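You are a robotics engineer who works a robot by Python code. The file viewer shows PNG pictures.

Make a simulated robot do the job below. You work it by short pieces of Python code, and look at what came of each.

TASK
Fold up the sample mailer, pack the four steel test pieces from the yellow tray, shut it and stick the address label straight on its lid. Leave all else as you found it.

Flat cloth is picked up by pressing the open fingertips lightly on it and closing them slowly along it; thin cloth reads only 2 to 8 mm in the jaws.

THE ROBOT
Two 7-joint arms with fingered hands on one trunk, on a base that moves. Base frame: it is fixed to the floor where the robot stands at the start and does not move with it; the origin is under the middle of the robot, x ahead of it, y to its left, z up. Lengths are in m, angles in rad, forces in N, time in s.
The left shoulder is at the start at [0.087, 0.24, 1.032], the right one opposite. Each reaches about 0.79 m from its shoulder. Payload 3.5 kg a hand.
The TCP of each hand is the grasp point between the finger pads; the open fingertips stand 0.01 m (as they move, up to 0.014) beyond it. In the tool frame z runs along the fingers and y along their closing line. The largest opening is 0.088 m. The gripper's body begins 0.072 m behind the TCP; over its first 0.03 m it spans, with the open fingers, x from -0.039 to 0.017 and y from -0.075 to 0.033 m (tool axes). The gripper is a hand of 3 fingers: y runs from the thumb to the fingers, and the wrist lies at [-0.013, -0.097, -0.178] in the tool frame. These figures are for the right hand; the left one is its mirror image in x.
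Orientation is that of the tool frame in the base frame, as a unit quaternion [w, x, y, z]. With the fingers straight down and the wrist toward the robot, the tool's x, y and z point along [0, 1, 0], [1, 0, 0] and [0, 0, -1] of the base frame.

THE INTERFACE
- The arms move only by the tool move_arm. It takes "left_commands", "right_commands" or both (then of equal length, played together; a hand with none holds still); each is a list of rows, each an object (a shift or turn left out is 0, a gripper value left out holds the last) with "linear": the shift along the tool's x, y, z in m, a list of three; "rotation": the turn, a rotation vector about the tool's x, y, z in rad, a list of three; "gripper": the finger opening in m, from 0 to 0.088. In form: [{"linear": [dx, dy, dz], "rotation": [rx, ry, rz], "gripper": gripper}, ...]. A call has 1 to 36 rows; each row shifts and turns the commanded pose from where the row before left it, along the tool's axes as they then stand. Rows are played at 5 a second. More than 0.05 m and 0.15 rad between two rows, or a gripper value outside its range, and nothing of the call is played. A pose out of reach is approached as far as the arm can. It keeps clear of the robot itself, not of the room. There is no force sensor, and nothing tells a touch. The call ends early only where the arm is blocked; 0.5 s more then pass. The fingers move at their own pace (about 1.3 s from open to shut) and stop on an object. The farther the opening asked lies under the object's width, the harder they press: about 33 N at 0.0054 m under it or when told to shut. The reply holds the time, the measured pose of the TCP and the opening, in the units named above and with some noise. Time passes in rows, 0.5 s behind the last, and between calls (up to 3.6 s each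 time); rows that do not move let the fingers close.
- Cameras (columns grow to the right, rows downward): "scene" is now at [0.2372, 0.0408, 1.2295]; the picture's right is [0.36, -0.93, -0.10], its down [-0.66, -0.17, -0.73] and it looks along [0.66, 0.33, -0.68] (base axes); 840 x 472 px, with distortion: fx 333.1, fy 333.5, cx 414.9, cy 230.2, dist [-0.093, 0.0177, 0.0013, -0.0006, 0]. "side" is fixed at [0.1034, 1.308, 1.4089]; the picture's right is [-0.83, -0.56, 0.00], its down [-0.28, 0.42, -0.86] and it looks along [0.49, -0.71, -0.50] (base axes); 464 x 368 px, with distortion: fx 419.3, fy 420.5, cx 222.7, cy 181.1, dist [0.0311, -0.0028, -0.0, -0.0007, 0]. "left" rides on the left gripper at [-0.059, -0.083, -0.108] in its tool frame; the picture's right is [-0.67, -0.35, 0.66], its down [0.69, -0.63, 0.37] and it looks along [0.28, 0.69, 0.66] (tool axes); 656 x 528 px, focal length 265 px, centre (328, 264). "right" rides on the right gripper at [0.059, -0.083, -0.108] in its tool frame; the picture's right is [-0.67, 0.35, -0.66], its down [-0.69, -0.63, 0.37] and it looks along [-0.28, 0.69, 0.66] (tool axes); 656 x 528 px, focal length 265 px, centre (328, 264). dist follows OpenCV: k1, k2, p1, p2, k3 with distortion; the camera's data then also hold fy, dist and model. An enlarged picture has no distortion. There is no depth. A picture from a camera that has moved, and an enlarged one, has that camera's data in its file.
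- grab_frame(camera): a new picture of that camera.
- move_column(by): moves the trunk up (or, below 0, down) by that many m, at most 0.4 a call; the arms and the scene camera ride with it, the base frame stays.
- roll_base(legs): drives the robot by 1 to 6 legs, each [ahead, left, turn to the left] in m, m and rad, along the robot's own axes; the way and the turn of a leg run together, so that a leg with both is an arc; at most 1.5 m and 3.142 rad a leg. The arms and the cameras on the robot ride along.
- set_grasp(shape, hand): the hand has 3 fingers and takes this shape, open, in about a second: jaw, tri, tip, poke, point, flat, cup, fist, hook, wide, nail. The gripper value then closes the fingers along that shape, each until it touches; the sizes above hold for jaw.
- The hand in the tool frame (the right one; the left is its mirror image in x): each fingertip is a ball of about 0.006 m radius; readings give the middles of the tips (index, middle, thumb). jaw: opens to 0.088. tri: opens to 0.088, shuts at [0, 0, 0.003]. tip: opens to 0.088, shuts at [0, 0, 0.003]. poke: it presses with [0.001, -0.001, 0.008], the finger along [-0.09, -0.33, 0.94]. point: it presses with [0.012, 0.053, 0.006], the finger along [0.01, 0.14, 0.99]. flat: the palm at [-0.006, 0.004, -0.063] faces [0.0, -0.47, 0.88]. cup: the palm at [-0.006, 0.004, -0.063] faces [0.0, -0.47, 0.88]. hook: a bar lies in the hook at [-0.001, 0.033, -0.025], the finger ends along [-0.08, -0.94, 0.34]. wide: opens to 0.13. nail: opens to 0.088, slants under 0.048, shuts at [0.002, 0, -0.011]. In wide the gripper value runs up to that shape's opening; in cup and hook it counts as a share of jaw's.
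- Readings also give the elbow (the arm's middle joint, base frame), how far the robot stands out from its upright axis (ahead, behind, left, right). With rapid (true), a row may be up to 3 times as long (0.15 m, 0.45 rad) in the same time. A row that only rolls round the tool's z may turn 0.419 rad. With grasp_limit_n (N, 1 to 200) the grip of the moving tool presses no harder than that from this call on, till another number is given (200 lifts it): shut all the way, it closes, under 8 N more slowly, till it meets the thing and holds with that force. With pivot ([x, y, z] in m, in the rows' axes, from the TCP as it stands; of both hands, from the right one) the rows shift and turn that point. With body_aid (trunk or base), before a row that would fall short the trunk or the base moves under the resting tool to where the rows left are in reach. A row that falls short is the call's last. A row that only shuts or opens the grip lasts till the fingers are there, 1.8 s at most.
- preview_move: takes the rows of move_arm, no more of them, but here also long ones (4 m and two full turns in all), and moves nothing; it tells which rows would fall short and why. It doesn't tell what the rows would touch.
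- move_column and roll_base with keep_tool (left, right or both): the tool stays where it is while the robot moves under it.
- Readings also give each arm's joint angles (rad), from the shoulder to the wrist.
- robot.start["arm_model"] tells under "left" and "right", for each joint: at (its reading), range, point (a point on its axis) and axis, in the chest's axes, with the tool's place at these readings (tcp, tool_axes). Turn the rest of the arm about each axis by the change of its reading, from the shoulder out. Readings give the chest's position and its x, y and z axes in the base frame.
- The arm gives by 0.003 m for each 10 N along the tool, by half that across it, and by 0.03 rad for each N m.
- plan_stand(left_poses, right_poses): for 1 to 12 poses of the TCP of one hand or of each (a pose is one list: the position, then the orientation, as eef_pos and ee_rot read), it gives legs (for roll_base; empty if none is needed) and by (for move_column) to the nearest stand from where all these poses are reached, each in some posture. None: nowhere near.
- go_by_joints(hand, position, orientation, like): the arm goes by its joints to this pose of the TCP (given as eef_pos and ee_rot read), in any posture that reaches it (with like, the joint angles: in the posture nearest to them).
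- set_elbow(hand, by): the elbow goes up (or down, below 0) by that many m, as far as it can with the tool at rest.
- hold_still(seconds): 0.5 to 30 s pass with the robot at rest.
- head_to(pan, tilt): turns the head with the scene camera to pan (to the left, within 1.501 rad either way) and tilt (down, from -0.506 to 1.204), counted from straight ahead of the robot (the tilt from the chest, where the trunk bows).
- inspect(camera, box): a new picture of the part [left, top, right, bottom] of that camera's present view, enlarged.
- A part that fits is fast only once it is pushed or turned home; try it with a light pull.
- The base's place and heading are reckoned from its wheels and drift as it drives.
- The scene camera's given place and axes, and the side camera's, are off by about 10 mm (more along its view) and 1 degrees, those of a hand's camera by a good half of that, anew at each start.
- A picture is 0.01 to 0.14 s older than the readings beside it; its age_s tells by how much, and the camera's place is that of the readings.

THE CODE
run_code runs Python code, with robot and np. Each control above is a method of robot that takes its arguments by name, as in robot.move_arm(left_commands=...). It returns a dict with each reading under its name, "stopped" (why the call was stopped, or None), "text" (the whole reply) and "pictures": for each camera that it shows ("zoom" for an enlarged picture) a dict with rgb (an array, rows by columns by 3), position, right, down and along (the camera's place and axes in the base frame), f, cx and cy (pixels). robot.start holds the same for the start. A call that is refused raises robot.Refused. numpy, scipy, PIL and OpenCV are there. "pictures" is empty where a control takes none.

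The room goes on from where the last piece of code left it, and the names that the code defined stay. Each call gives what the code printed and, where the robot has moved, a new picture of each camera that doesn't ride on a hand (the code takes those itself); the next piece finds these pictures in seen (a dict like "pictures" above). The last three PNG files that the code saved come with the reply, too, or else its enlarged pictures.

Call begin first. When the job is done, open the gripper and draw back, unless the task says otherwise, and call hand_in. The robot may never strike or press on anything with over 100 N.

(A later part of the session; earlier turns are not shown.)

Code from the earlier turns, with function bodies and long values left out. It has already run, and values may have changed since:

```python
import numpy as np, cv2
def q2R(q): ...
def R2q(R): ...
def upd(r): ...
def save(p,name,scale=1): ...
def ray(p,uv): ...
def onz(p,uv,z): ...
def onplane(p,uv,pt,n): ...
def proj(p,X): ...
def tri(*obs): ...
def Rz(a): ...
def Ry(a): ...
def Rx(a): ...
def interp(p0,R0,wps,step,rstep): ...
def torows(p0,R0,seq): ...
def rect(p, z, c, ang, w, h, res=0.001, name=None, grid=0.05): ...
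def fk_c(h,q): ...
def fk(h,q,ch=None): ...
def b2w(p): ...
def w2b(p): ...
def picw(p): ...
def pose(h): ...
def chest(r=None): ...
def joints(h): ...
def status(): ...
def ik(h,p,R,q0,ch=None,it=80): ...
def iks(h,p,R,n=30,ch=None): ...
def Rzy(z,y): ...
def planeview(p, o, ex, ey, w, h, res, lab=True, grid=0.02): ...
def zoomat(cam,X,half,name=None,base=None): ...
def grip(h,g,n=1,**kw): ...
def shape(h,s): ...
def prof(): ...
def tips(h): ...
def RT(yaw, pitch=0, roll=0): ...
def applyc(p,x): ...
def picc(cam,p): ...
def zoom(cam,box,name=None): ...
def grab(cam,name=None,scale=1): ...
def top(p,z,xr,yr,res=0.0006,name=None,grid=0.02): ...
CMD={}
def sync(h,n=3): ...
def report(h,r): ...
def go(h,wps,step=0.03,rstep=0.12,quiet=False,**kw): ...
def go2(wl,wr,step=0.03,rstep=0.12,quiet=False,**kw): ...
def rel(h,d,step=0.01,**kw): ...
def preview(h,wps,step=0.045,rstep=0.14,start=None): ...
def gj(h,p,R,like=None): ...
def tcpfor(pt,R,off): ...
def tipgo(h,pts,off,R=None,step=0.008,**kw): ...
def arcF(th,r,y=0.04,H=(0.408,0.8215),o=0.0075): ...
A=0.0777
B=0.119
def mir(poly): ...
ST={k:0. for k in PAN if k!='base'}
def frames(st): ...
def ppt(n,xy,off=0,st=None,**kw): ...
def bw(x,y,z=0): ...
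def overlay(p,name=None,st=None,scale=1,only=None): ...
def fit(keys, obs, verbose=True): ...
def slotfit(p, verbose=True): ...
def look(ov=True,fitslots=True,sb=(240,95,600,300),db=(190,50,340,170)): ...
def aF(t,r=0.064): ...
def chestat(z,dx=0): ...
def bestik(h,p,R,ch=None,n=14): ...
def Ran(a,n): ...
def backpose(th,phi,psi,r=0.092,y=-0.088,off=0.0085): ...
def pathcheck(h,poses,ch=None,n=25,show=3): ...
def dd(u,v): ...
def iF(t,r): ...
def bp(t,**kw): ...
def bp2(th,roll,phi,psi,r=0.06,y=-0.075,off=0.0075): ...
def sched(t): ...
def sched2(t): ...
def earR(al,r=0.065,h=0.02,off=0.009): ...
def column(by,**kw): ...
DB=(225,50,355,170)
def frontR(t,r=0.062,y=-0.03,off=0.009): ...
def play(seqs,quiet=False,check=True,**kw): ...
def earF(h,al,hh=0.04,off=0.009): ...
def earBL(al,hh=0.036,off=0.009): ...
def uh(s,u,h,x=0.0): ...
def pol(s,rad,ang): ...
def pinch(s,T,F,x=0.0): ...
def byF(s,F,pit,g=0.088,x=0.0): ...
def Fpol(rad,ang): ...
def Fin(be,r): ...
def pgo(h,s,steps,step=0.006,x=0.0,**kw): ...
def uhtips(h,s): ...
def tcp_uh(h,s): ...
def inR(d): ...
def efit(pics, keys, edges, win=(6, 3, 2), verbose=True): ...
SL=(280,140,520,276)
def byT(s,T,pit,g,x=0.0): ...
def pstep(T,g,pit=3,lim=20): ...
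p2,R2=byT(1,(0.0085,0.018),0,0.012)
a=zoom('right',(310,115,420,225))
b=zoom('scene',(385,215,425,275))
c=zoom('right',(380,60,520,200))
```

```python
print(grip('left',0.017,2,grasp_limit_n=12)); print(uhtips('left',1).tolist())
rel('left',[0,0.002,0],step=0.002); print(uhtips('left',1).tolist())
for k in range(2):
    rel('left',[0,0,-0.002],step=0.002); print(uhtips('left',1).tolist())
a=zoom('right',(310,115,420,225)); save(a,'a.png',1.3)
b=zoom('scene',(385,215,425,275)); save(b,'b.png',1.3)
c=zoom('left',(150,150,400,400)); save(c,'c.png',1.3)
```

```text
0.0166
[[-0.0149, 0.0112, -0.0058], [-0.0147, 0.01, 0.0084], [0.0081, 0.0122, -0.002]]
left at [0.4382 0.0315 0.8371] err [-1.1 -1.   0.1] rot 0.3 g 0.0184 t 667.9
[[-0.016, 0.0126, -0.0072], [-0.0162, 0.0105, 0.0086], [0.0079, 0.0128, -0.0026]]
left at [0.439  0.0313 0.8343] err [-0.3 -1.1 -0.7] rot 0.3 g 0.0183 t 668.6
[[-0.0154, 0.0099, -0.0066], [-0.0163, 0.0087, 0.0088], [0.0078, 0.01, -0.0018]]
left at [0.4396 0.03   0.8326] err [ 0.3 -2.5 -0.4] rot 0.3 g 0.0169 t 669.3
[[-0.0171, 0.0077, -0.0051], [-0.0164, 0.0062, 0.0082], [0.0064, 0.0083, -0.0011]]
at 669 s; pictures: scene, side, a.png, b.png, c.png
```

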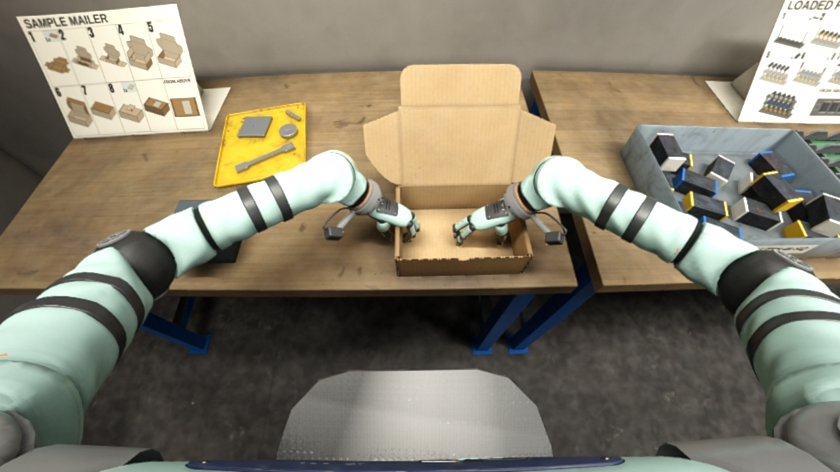

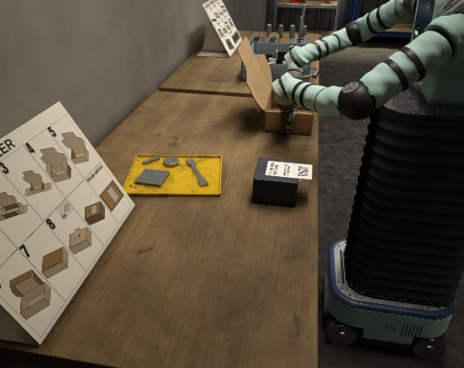

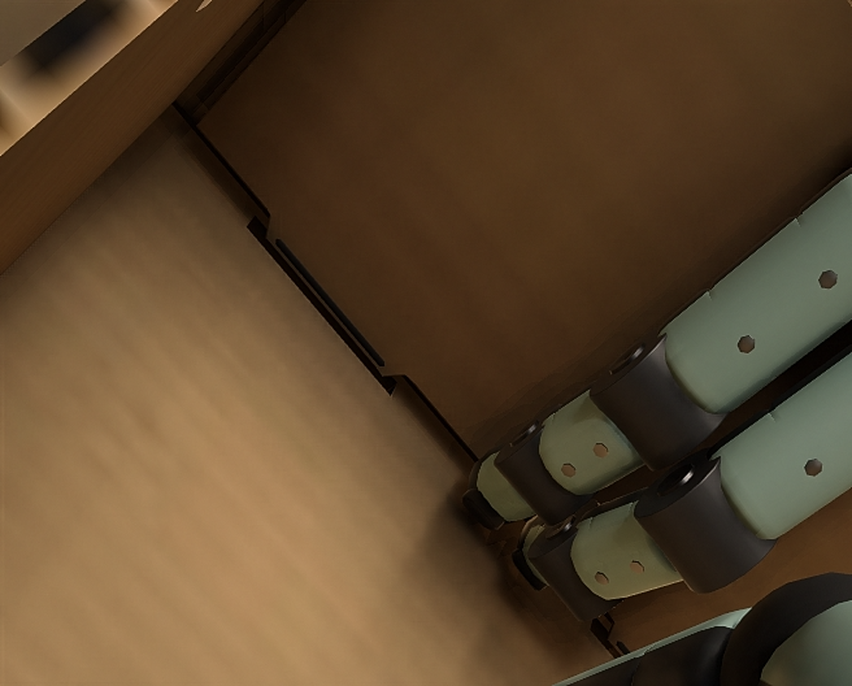

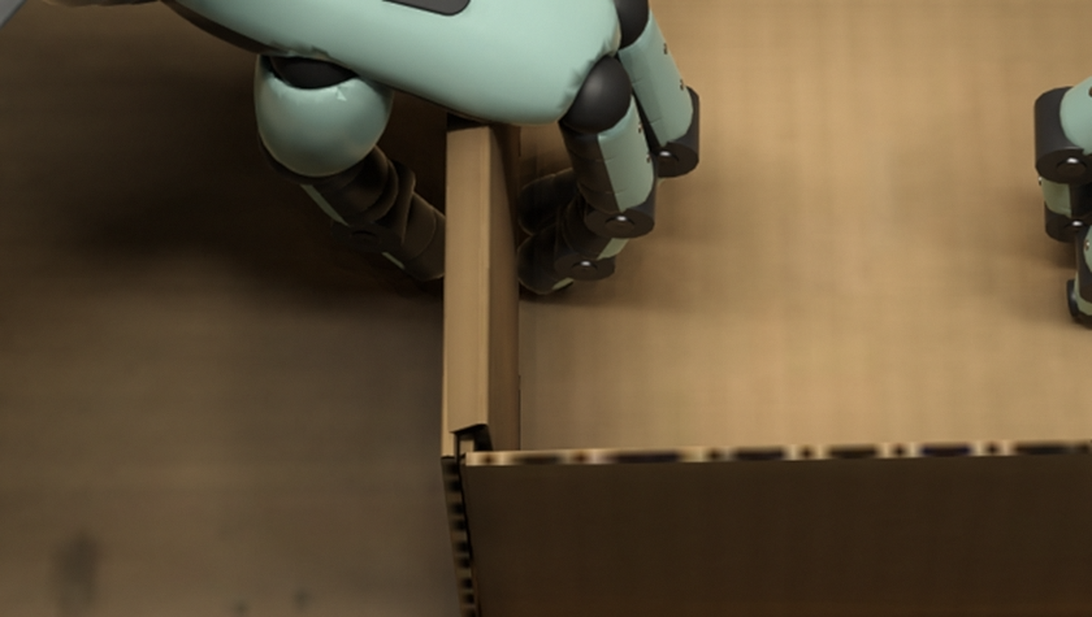

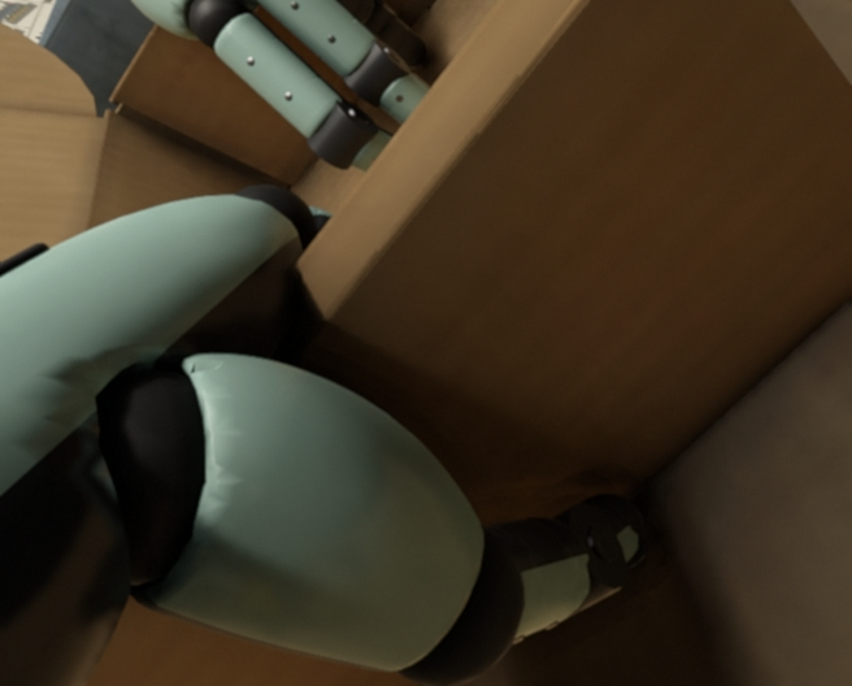

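```python
for pit in (4,8,11):
    p2,R2,g=byF(1,(-0.0125,0.0085),pit,0.017)
    go('left',[(p2,R2)],step=0.002,rstep=0.03); print(uhtips('left',1).tolist())
a=zoom('right',(310,115,420,225)); save(a,'a.png',1.3)
b=zoom('scene',(385,215,425,275)); save(b,'b.png',1.3)
c=zoom('left',(150,150,400,400)); save(c,'c.png',1.3)
```

```text
left at [0.4397 0.0337 0.8328] err [ 0.4 -2.3  0.3] rot 0.7 g 0.0167 t 670.4
[[-0.0135, 0.0089, -0.0061], [-0.0136, 0.0072, 0.0096], [0.0101, 0.0079, -0.0011]]
left at [0.4396 0.0306 0.8325] err [ 0.2 -5.4  1. ] rot 1.3 g 0.0165 t 671.5
[[-0.0173, 0.0093, -0.0055], [-0.0175, 0.0086, 0.0086], [0.0079, 0.006, -0.0005]]
left at [0.4383 0.033  0.8338] err [-1.  -3.   3.1] rot 1.5 g 0.0166 t 672.4
[[-0.0149, 0.0108, -0.0056], [-0.0135, 0.0109, 0.0089], [0.0128, 0.0063, -0.0012]]
at 672 s; pictures: scene, side, a.png, b.png, c.png
```

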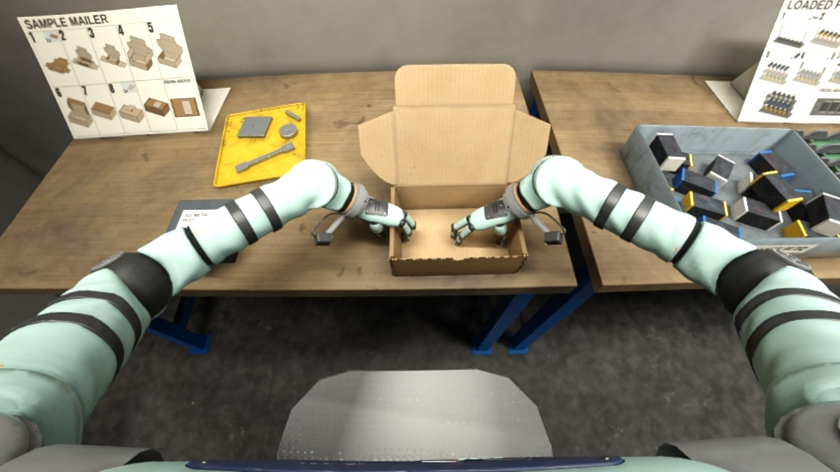

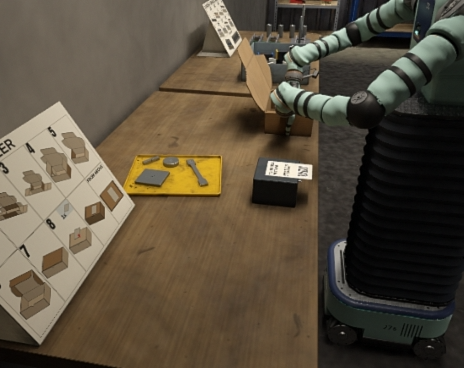

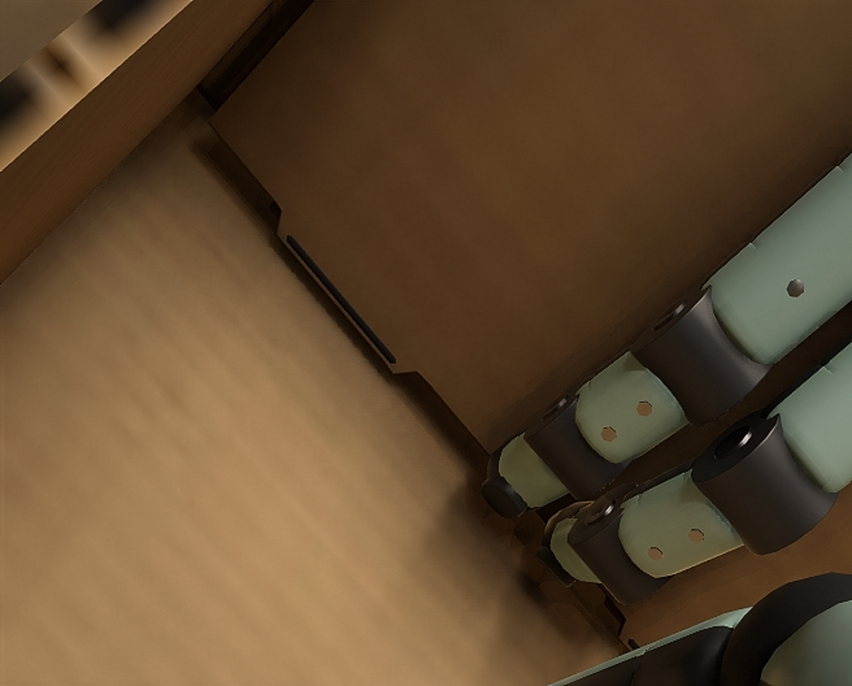

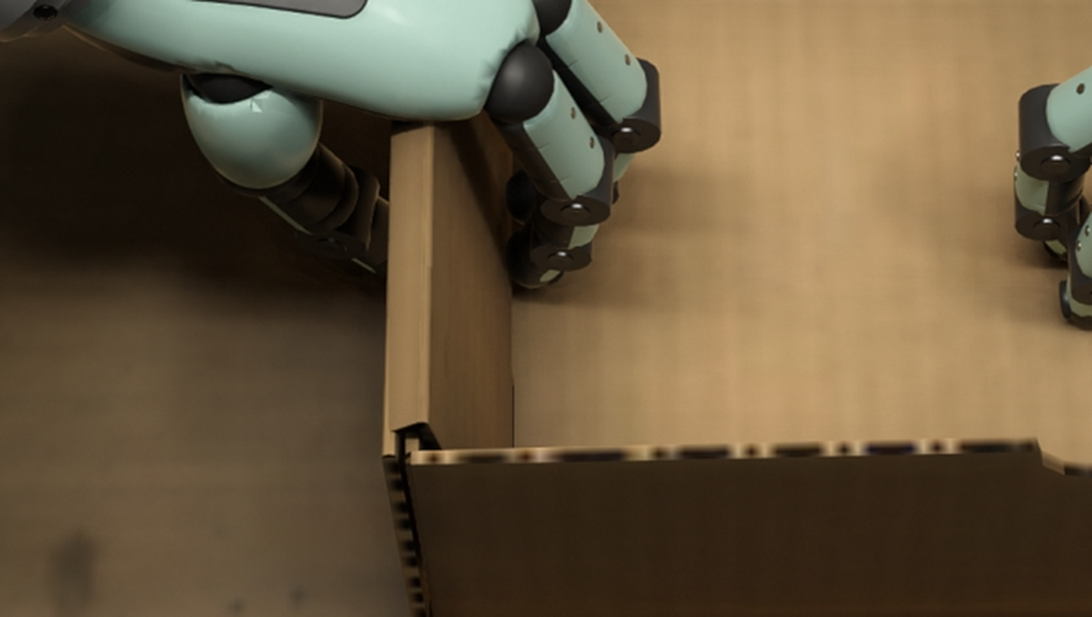

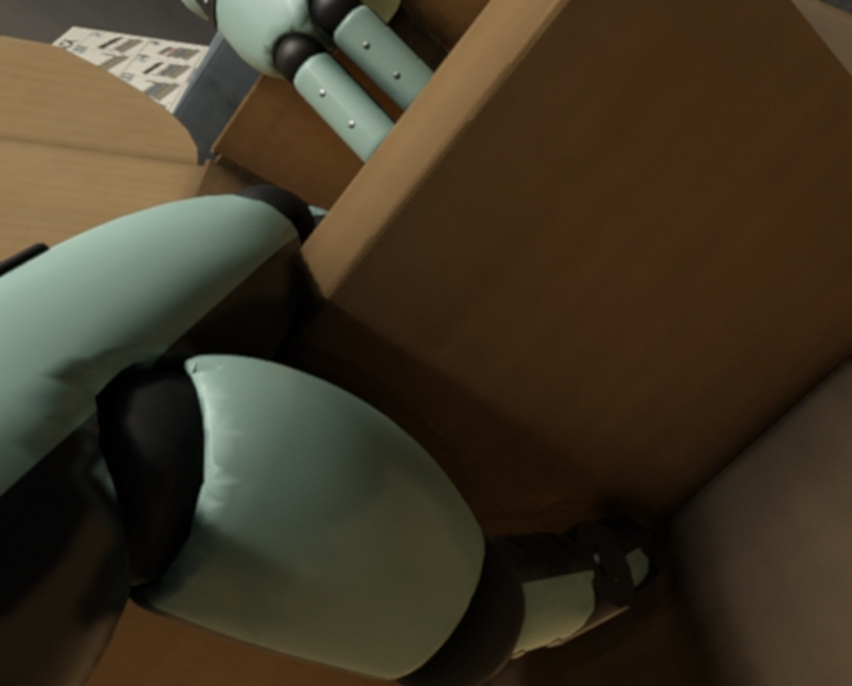

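```python
ST['y']+=0.008
print(grip('left',0.006,2,grasp_limit_n=15)); print(uhtips('left',1).tolist())
rel('left',[0,0,-0.003],step=0.0015); print(uhtips('left',1).tolist())
a=zoom('right',(310,115,420,225)); save(a,'a.png',1.3)
b=zoom('scene',(385,215,425,275)); save(b,'b.png',1.3)
c=zoom('side',(255,95,320,140)); save(c,'c.png',2)
```

```text
0.0133
[[-0.0146, 0.0098, -0.0044], [-0.0152, 0.01, 0.009], [0.0044, 0.0063, -0.0006]]
left at [0.4392 0.0338 0.8324] err [-0.2 -2.3  4.7] rot 2.2 g 0.0135 t 674.4
[[-0.0148, 0.0094, -0.0043], [-0.0157, 0.009, 0.0088], [0.0042, 0.0058, -0.0005]]
at 674 s; pictures: scene, side, a.png, b.png, c.png
```

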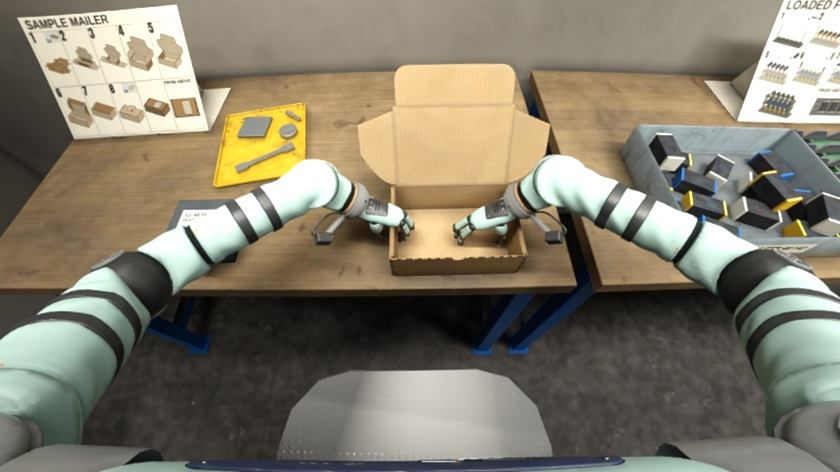

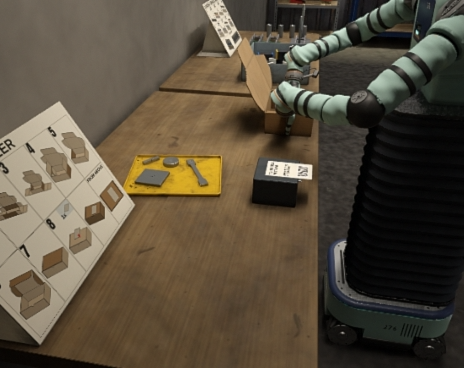

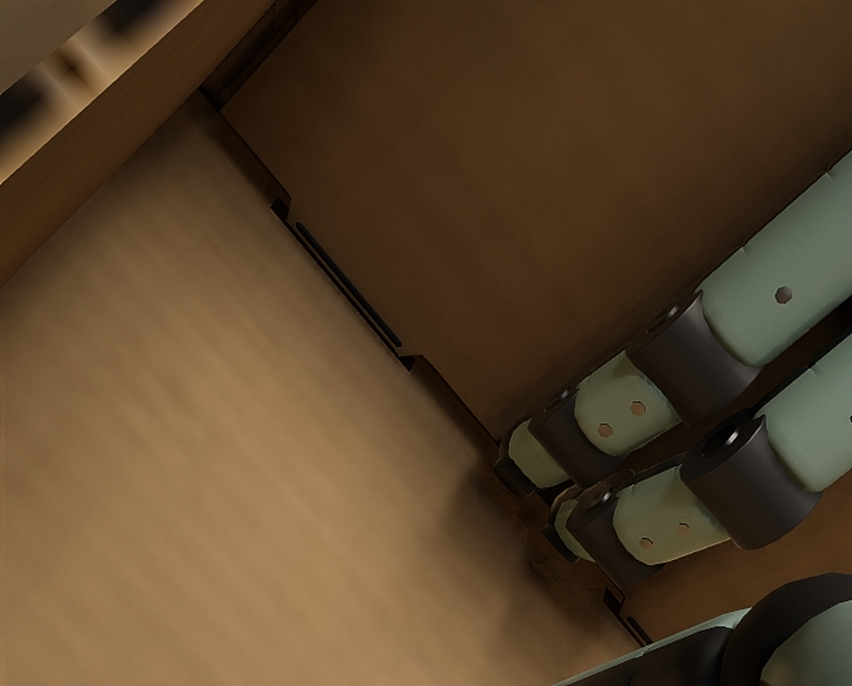

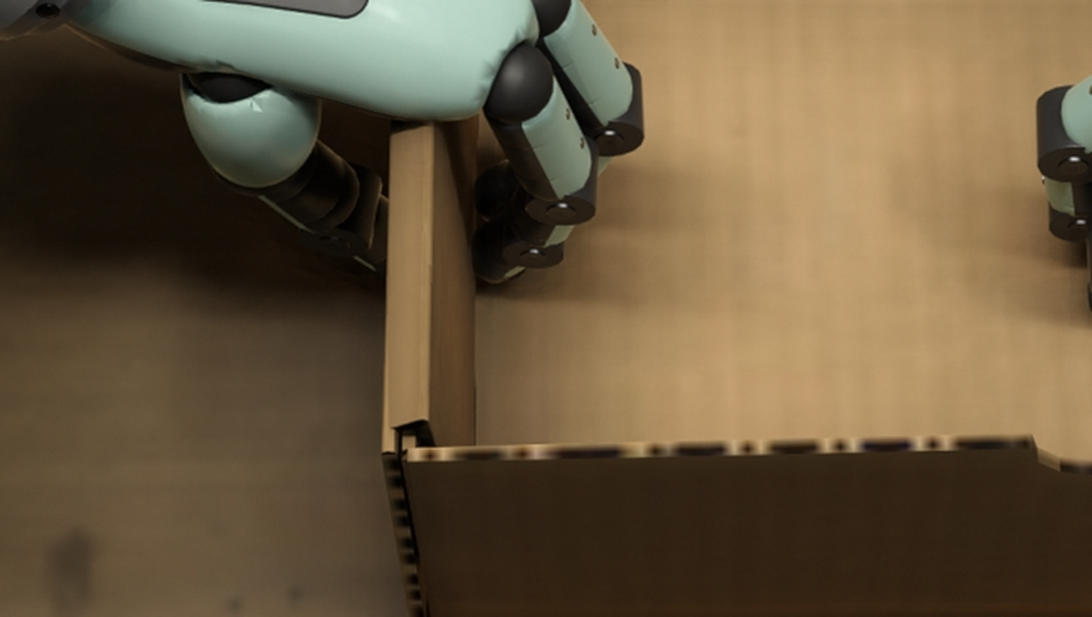

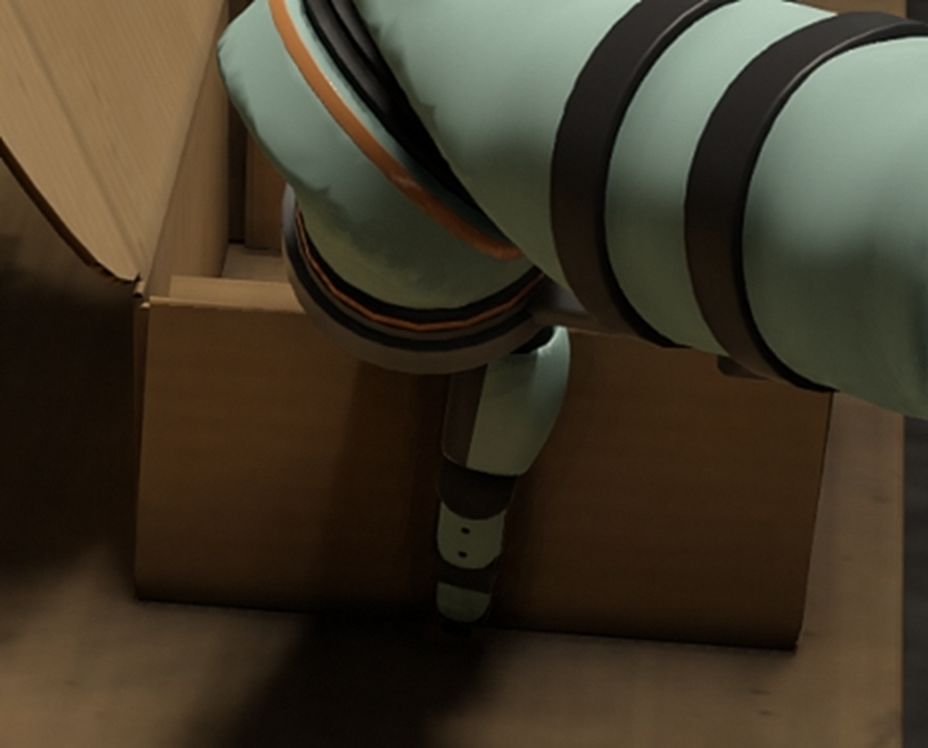

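```python
rel('left',[0,-0.003,-0.003],step=0.0015); print(uhtips('left',1).tolist())
a=zoom('right',(310,115,420,225)); save(a,'a.png',1.3)
rel('left',[0,-0.001,-0.003],step=0.0015); print(uhtips('left',1).tolist())
c=zoom('right',(310,115,420,225)); save(c,'c.png',1.3)
b=zoom('scene',(385,215,425,275)); save(b,'b.png',1.3)
```

```text
left at [0.4394 0.0311 0.8319] err [ 0.1 -1.9  7.2] rot 2.1 g 0.0127 t 675.2
[[-0.0162, 0.0095, -0.004], [-0.0183, 0.0086, 0.0091], [0.0033, 0.0037, -0.0004]]
left at [0.4396 0.031  0.8316] err [ 0.2 -1.1  9.9] rot 2.0 g 0.0127 t 676.0
[[-0.0165, 0.0091, -0.0045], [-0.0185, 0.0083, 0.0092], [0.0032, 0.0034, -0.0003]]
at 676 s; pictures: scene, side, a.png, c.png, b.png
```

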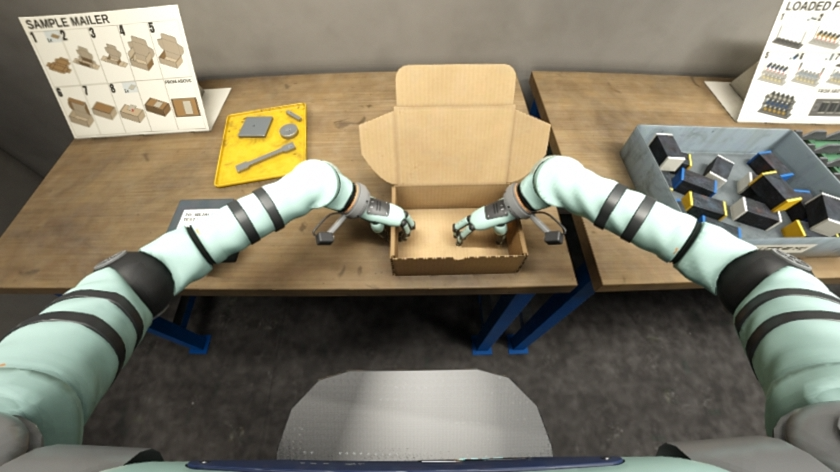

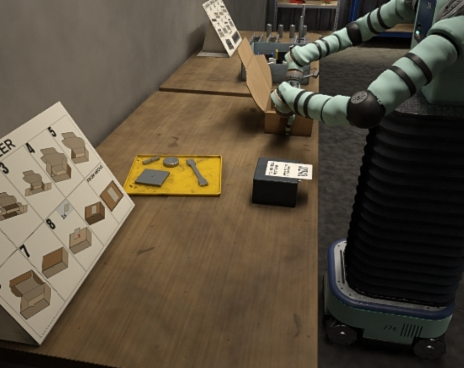

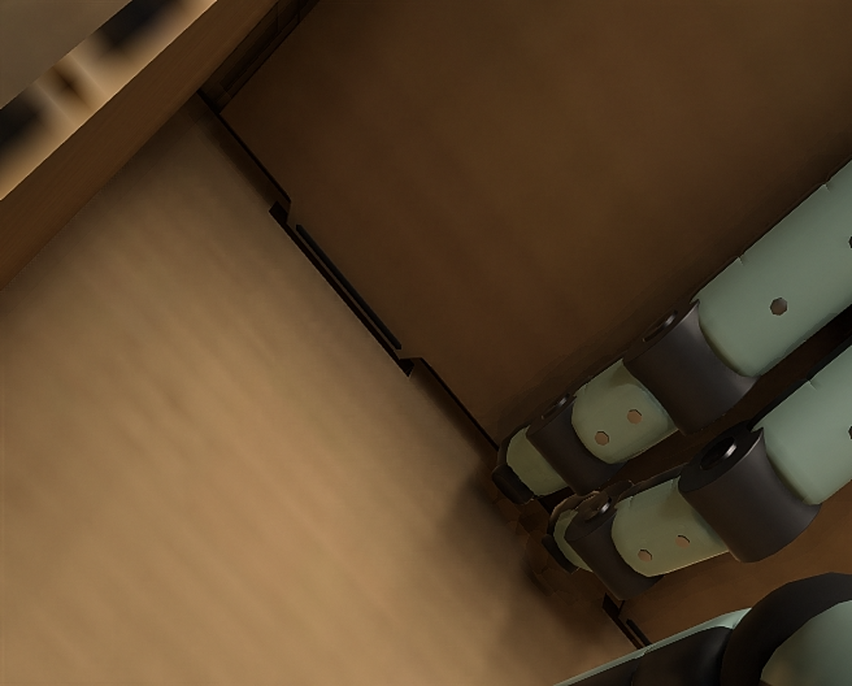

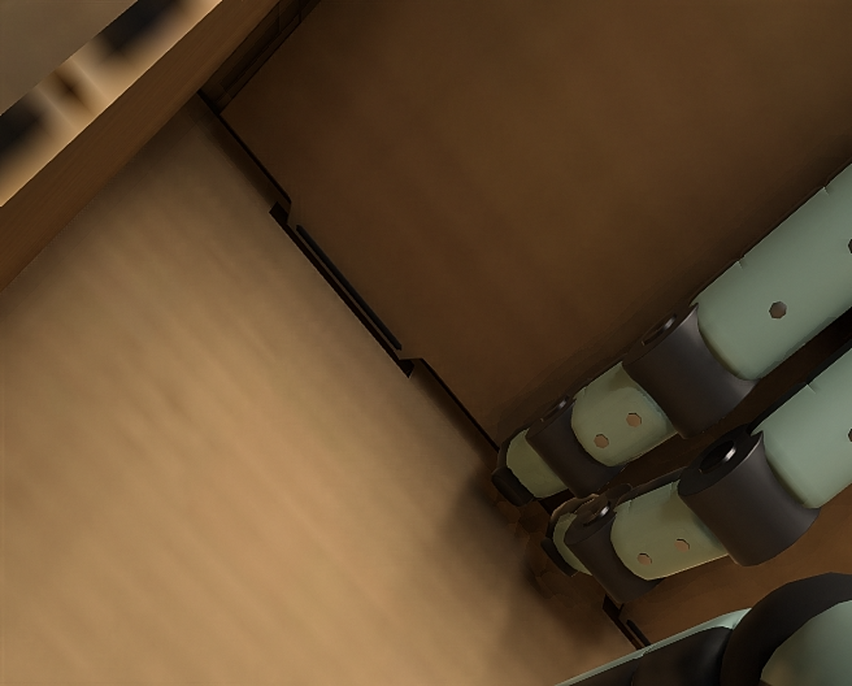

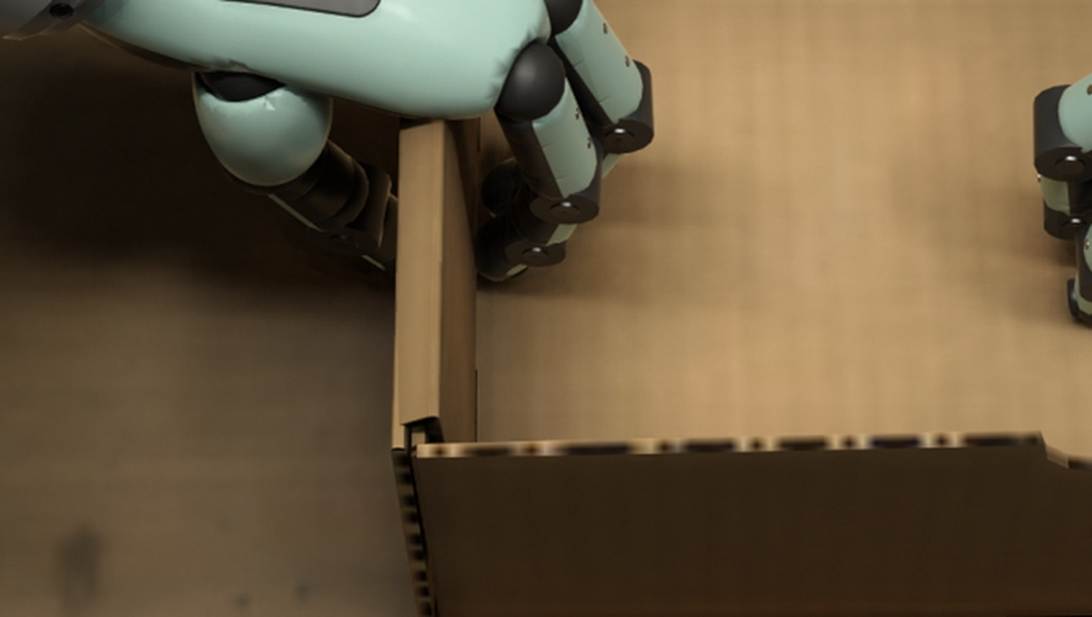

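```python
rel('left',[0,0.001,0.002],step=0.0015)
print(grip('left',0.0,2,grasp_limit_n=200)); print(uhtips('left',1).tolist())
print(grip('left',0.0,2)); print(uhtips('left',1).tolist())
c=zoom('right',(310,115,420,225)); save(c,'c.png',1.3)
b=zoom('scene',(385,215,425,275)); save(b,'b.png',1.3)
```

```text
left at [0.4393 0.0311 0.8317] err [-0. -2.  8.] rot 2.1 g 0.0127 t 676.5
0.0085
[[-0.0131, 0.0098, -0.0049], [-0.0146, 0.009, 0.0099], [0.0025, 0.0048, -0.0009]]
0.0084
[[-0.0131, 0.0098, -0.0049], [-0.0146, 0.009, 0.0099], [0.0025, 0.0048, -0.0009]]
at 678 s; pictures: scene, side, c.png, b.png
```

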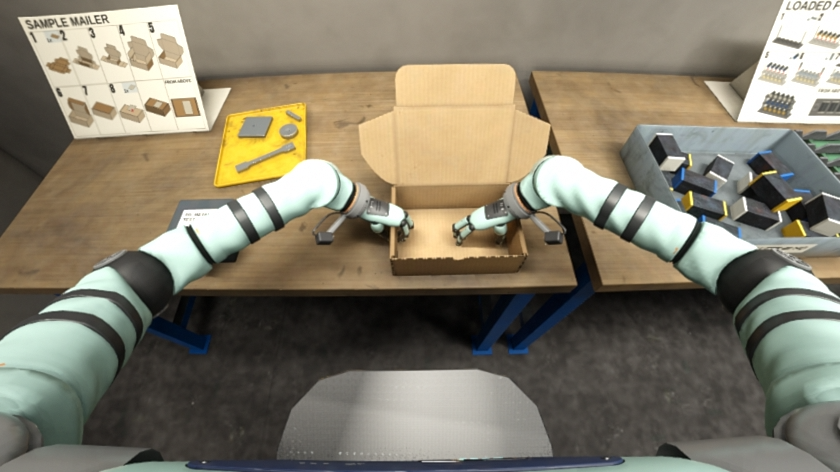

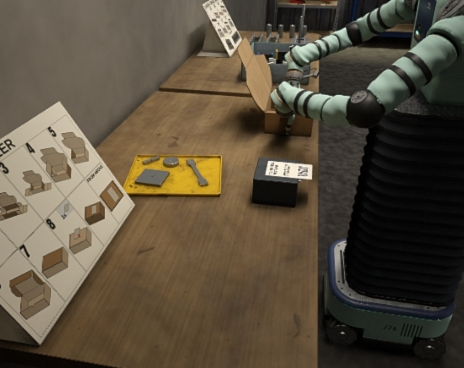

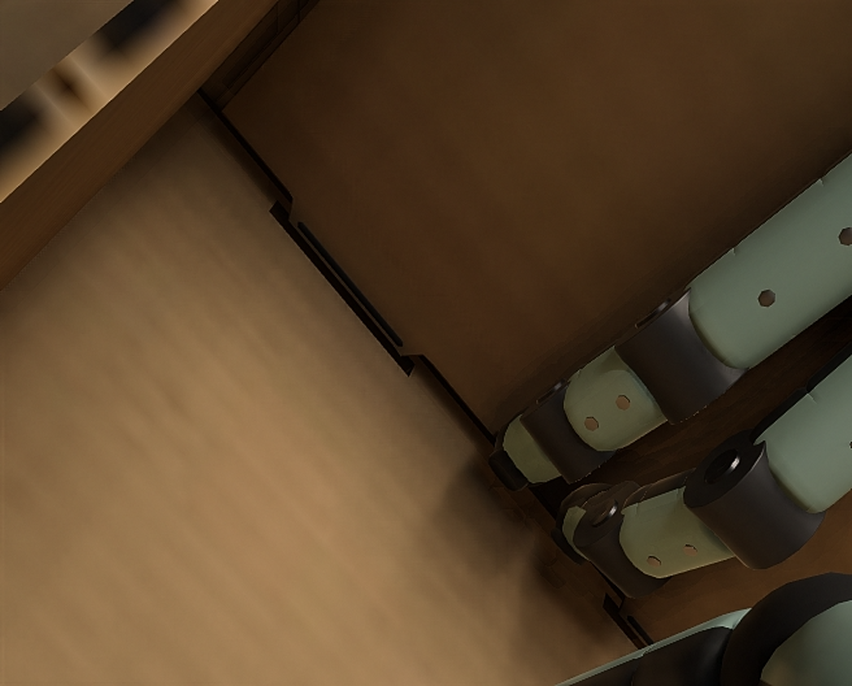

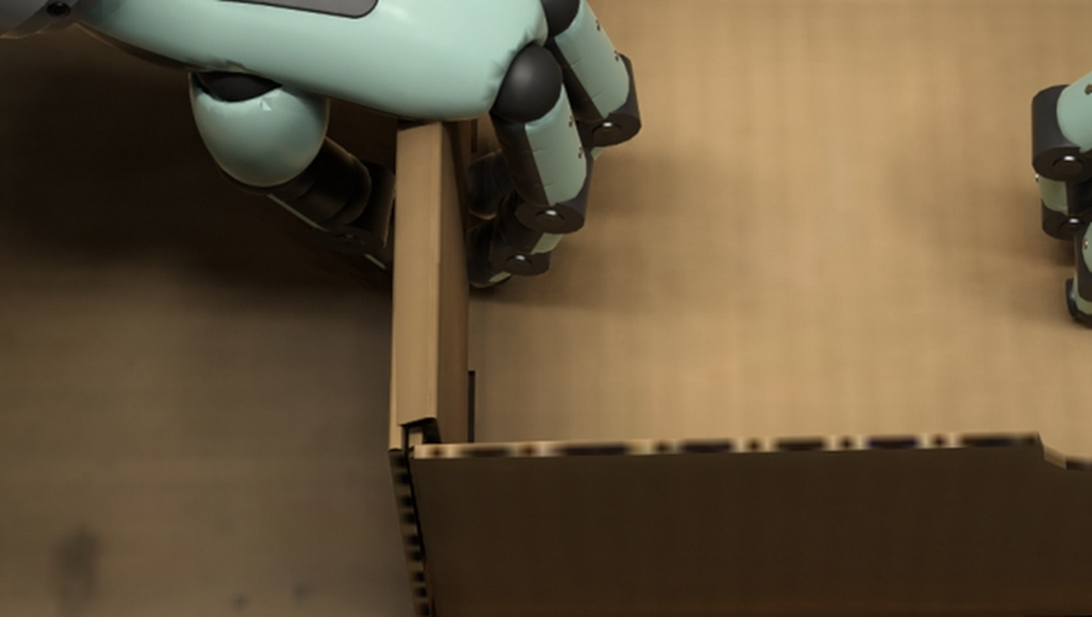

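```python
print(grip('left',0.03,2)); print(uhtips('left',1).tolist())
a=zoom('right',(310,115,420,225)); save(a,'a.png',1.3)
rel('left',[0,0,0.014],step=0.004); print(uhtips('left',1).tolist())
c=zoom('right',(310,115,420,225)); save(c,'c.png',1.3)
b=zoom('scene',(385,215,425,275)); save(b,'b.png',1.3)
```

```text
0.0307
[[-0.0327, 0.0108, -0.0061], [-0.0321, 0.0105, 0.0083], [0.0065, 0.0051, 0.0002]]
left at [0.4389 0.0322 0.8374] err [-0.4 -0.8 -0.3] rot 0.1 g 0.044 t 680.8
[[-0.0305, 0.0148, -0.0049], [-0.031, 0.0157, 0.0087], [0.0219, 0.0047, 0.0012]]
at 681 s; pictures: scene, side, a.png, c.png, b.png
```

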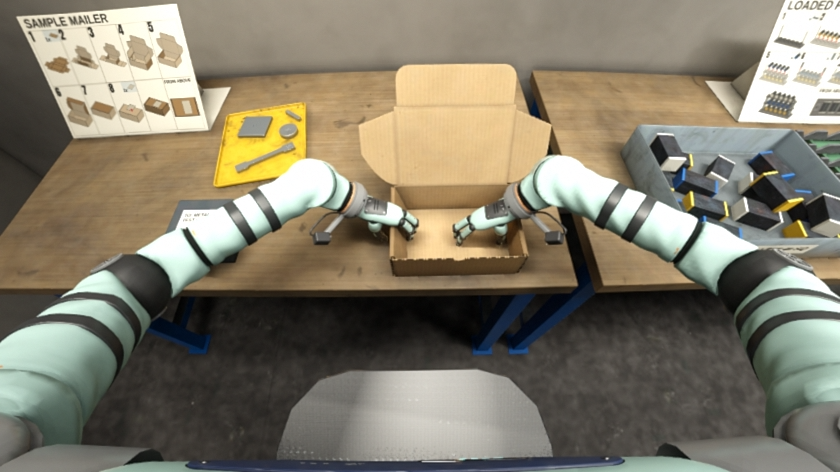

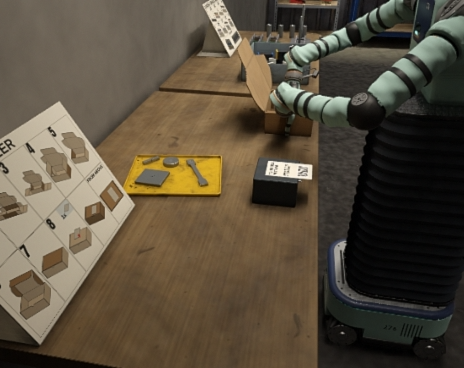

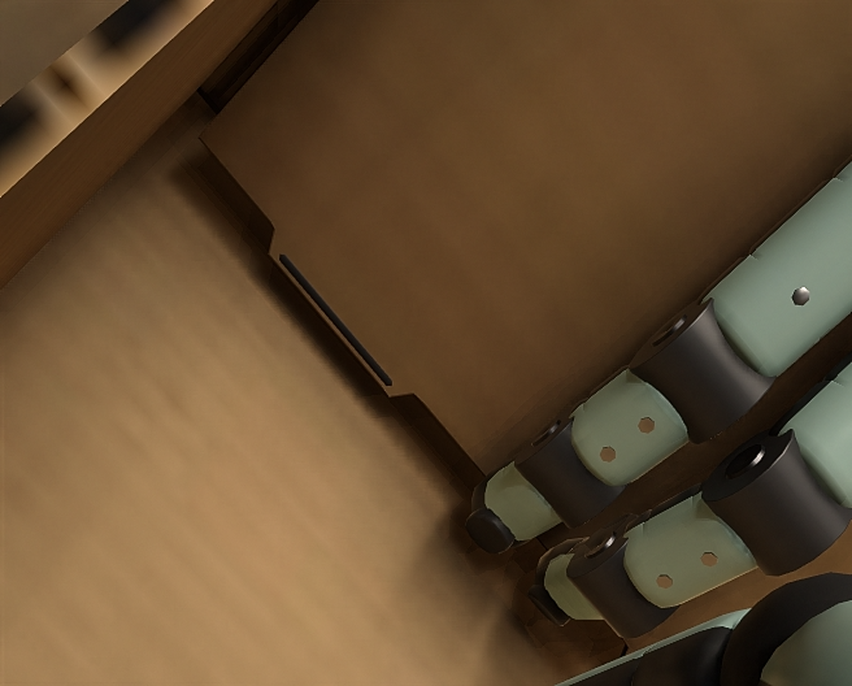

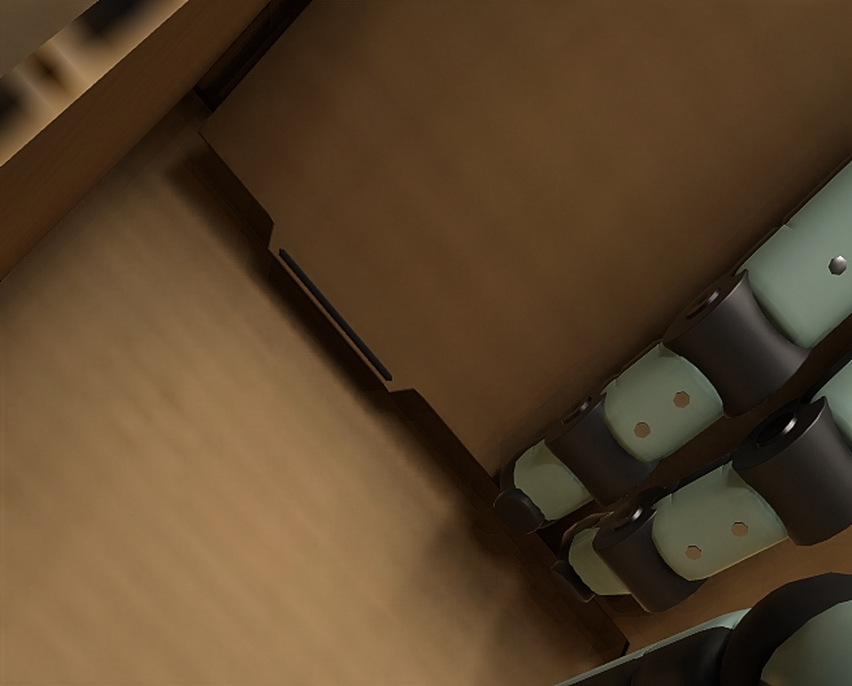

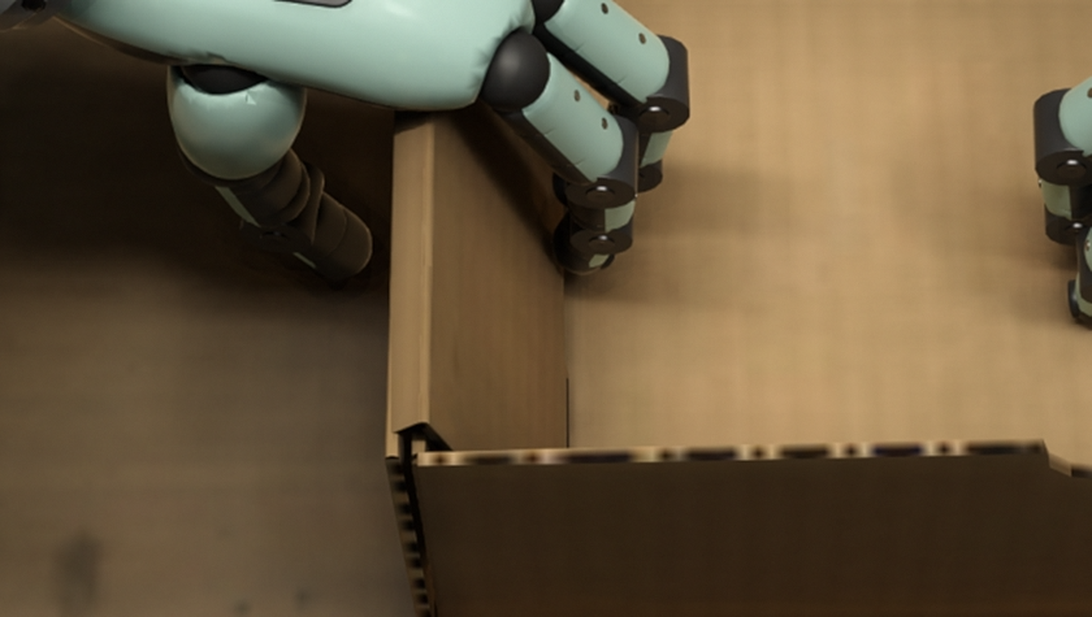

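```python
p2,R2,g=byF(1,(-0.034,0.022),3,0.05)
go('left',[(p2,R2,0.05)],step=0.005,rstep=0.05); print(uhtips('left',1).tolist())
p2,R2,g=byF(1,(-0.062,0.04),3,0.075)
go('left',[(p2,R2,0.075)],step=0.005,rstep=0.05); print(uhtips('left',1).tolist())
rel('left',[0,0,0.09],step=0.015)
rel('left',[0,0.10,0.03],step=0.03)
look(sb=SL,db=DB,fitslots=False)
c=zoom('side',(255,90,320,140)); save(c,'c.png',2)
```

```text
left at [0.4382 0.04   0.8446] err [-1.1  1.  -0.8] rot 0.3 g 0.0493 t 682.2
[[-0.0329, 0.0202, -0.0064], [-0.0338, 0.0208, 0.0085], [0.03, 0.0184, -0.0017]]
left at [0.4395 0.0233 0.8618] err [ 0.3 -0.2 -0.9] rot 0.3 g 0.072 t 683.6
[[-0.0617, 0.0381, -0.006], [-0.0613, 0.0383, 0.0109], [0.0247, 0.0348, 0.0009]]
left at [0.4387 0.0233 0.9506] err [-0.4 -0.2 -2.1] rot 0.3 g 0.072 t 685.3
left at [0.4367 0.1245 0.9822] err [-2.4  1.  -0.5] rot 0.3 g 0.072 t 686.5
at 686 s; pictures: scene, side, a.png, b.png, c.png
```

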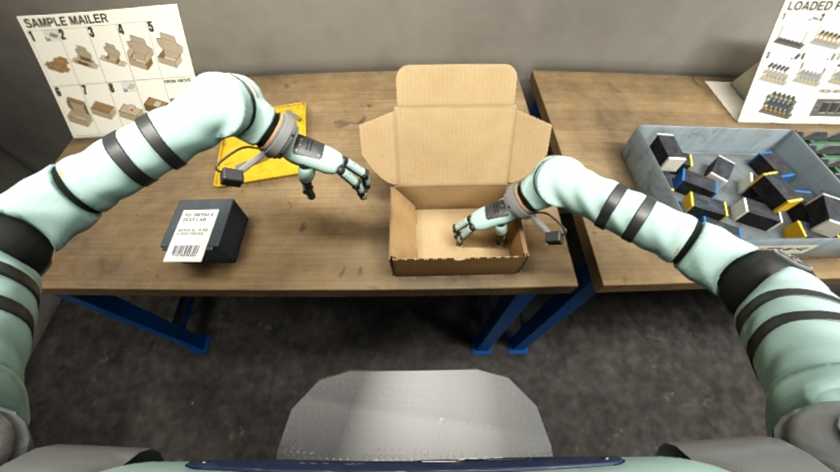

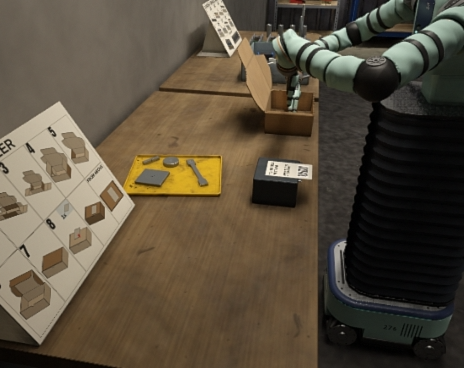

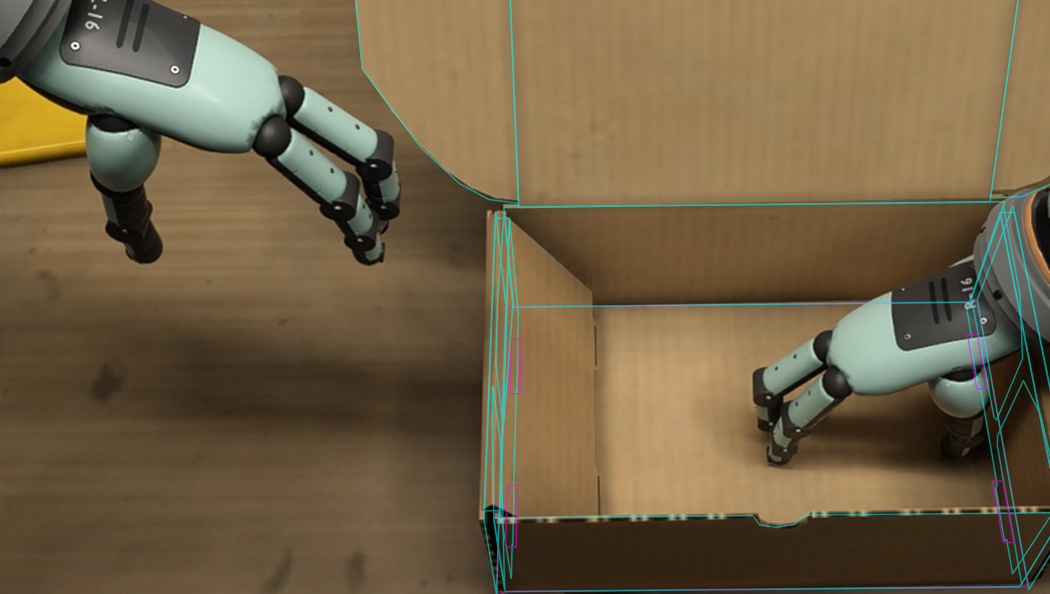

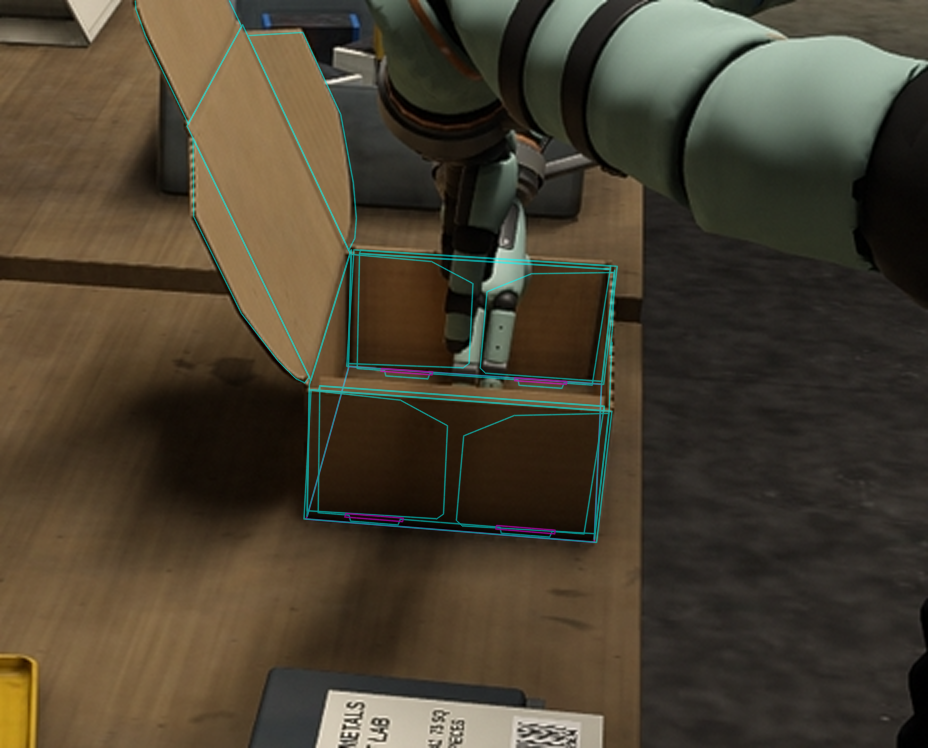

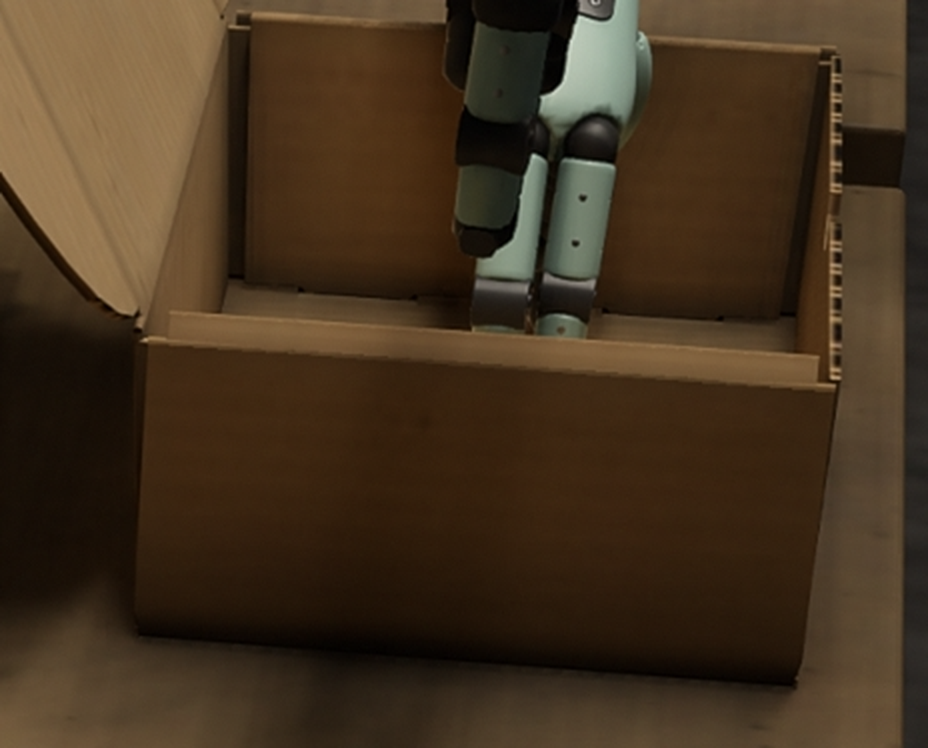

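```python
ST['y']-=0.001; ST.update(srL=60,siL=92,soL=88)
a=zoomat('left',bw(-A,B-0.005,0.897),25,'a.png')
b=zoomat('left',bw(-0.04,-B+0.01,0.825),30,'b.png')
c=zoomat('right',bw(-A,-B+0.005,0.897),70,'c.png')
```

```text
at 686 s; pictures: a.png, b.png, c.png
```

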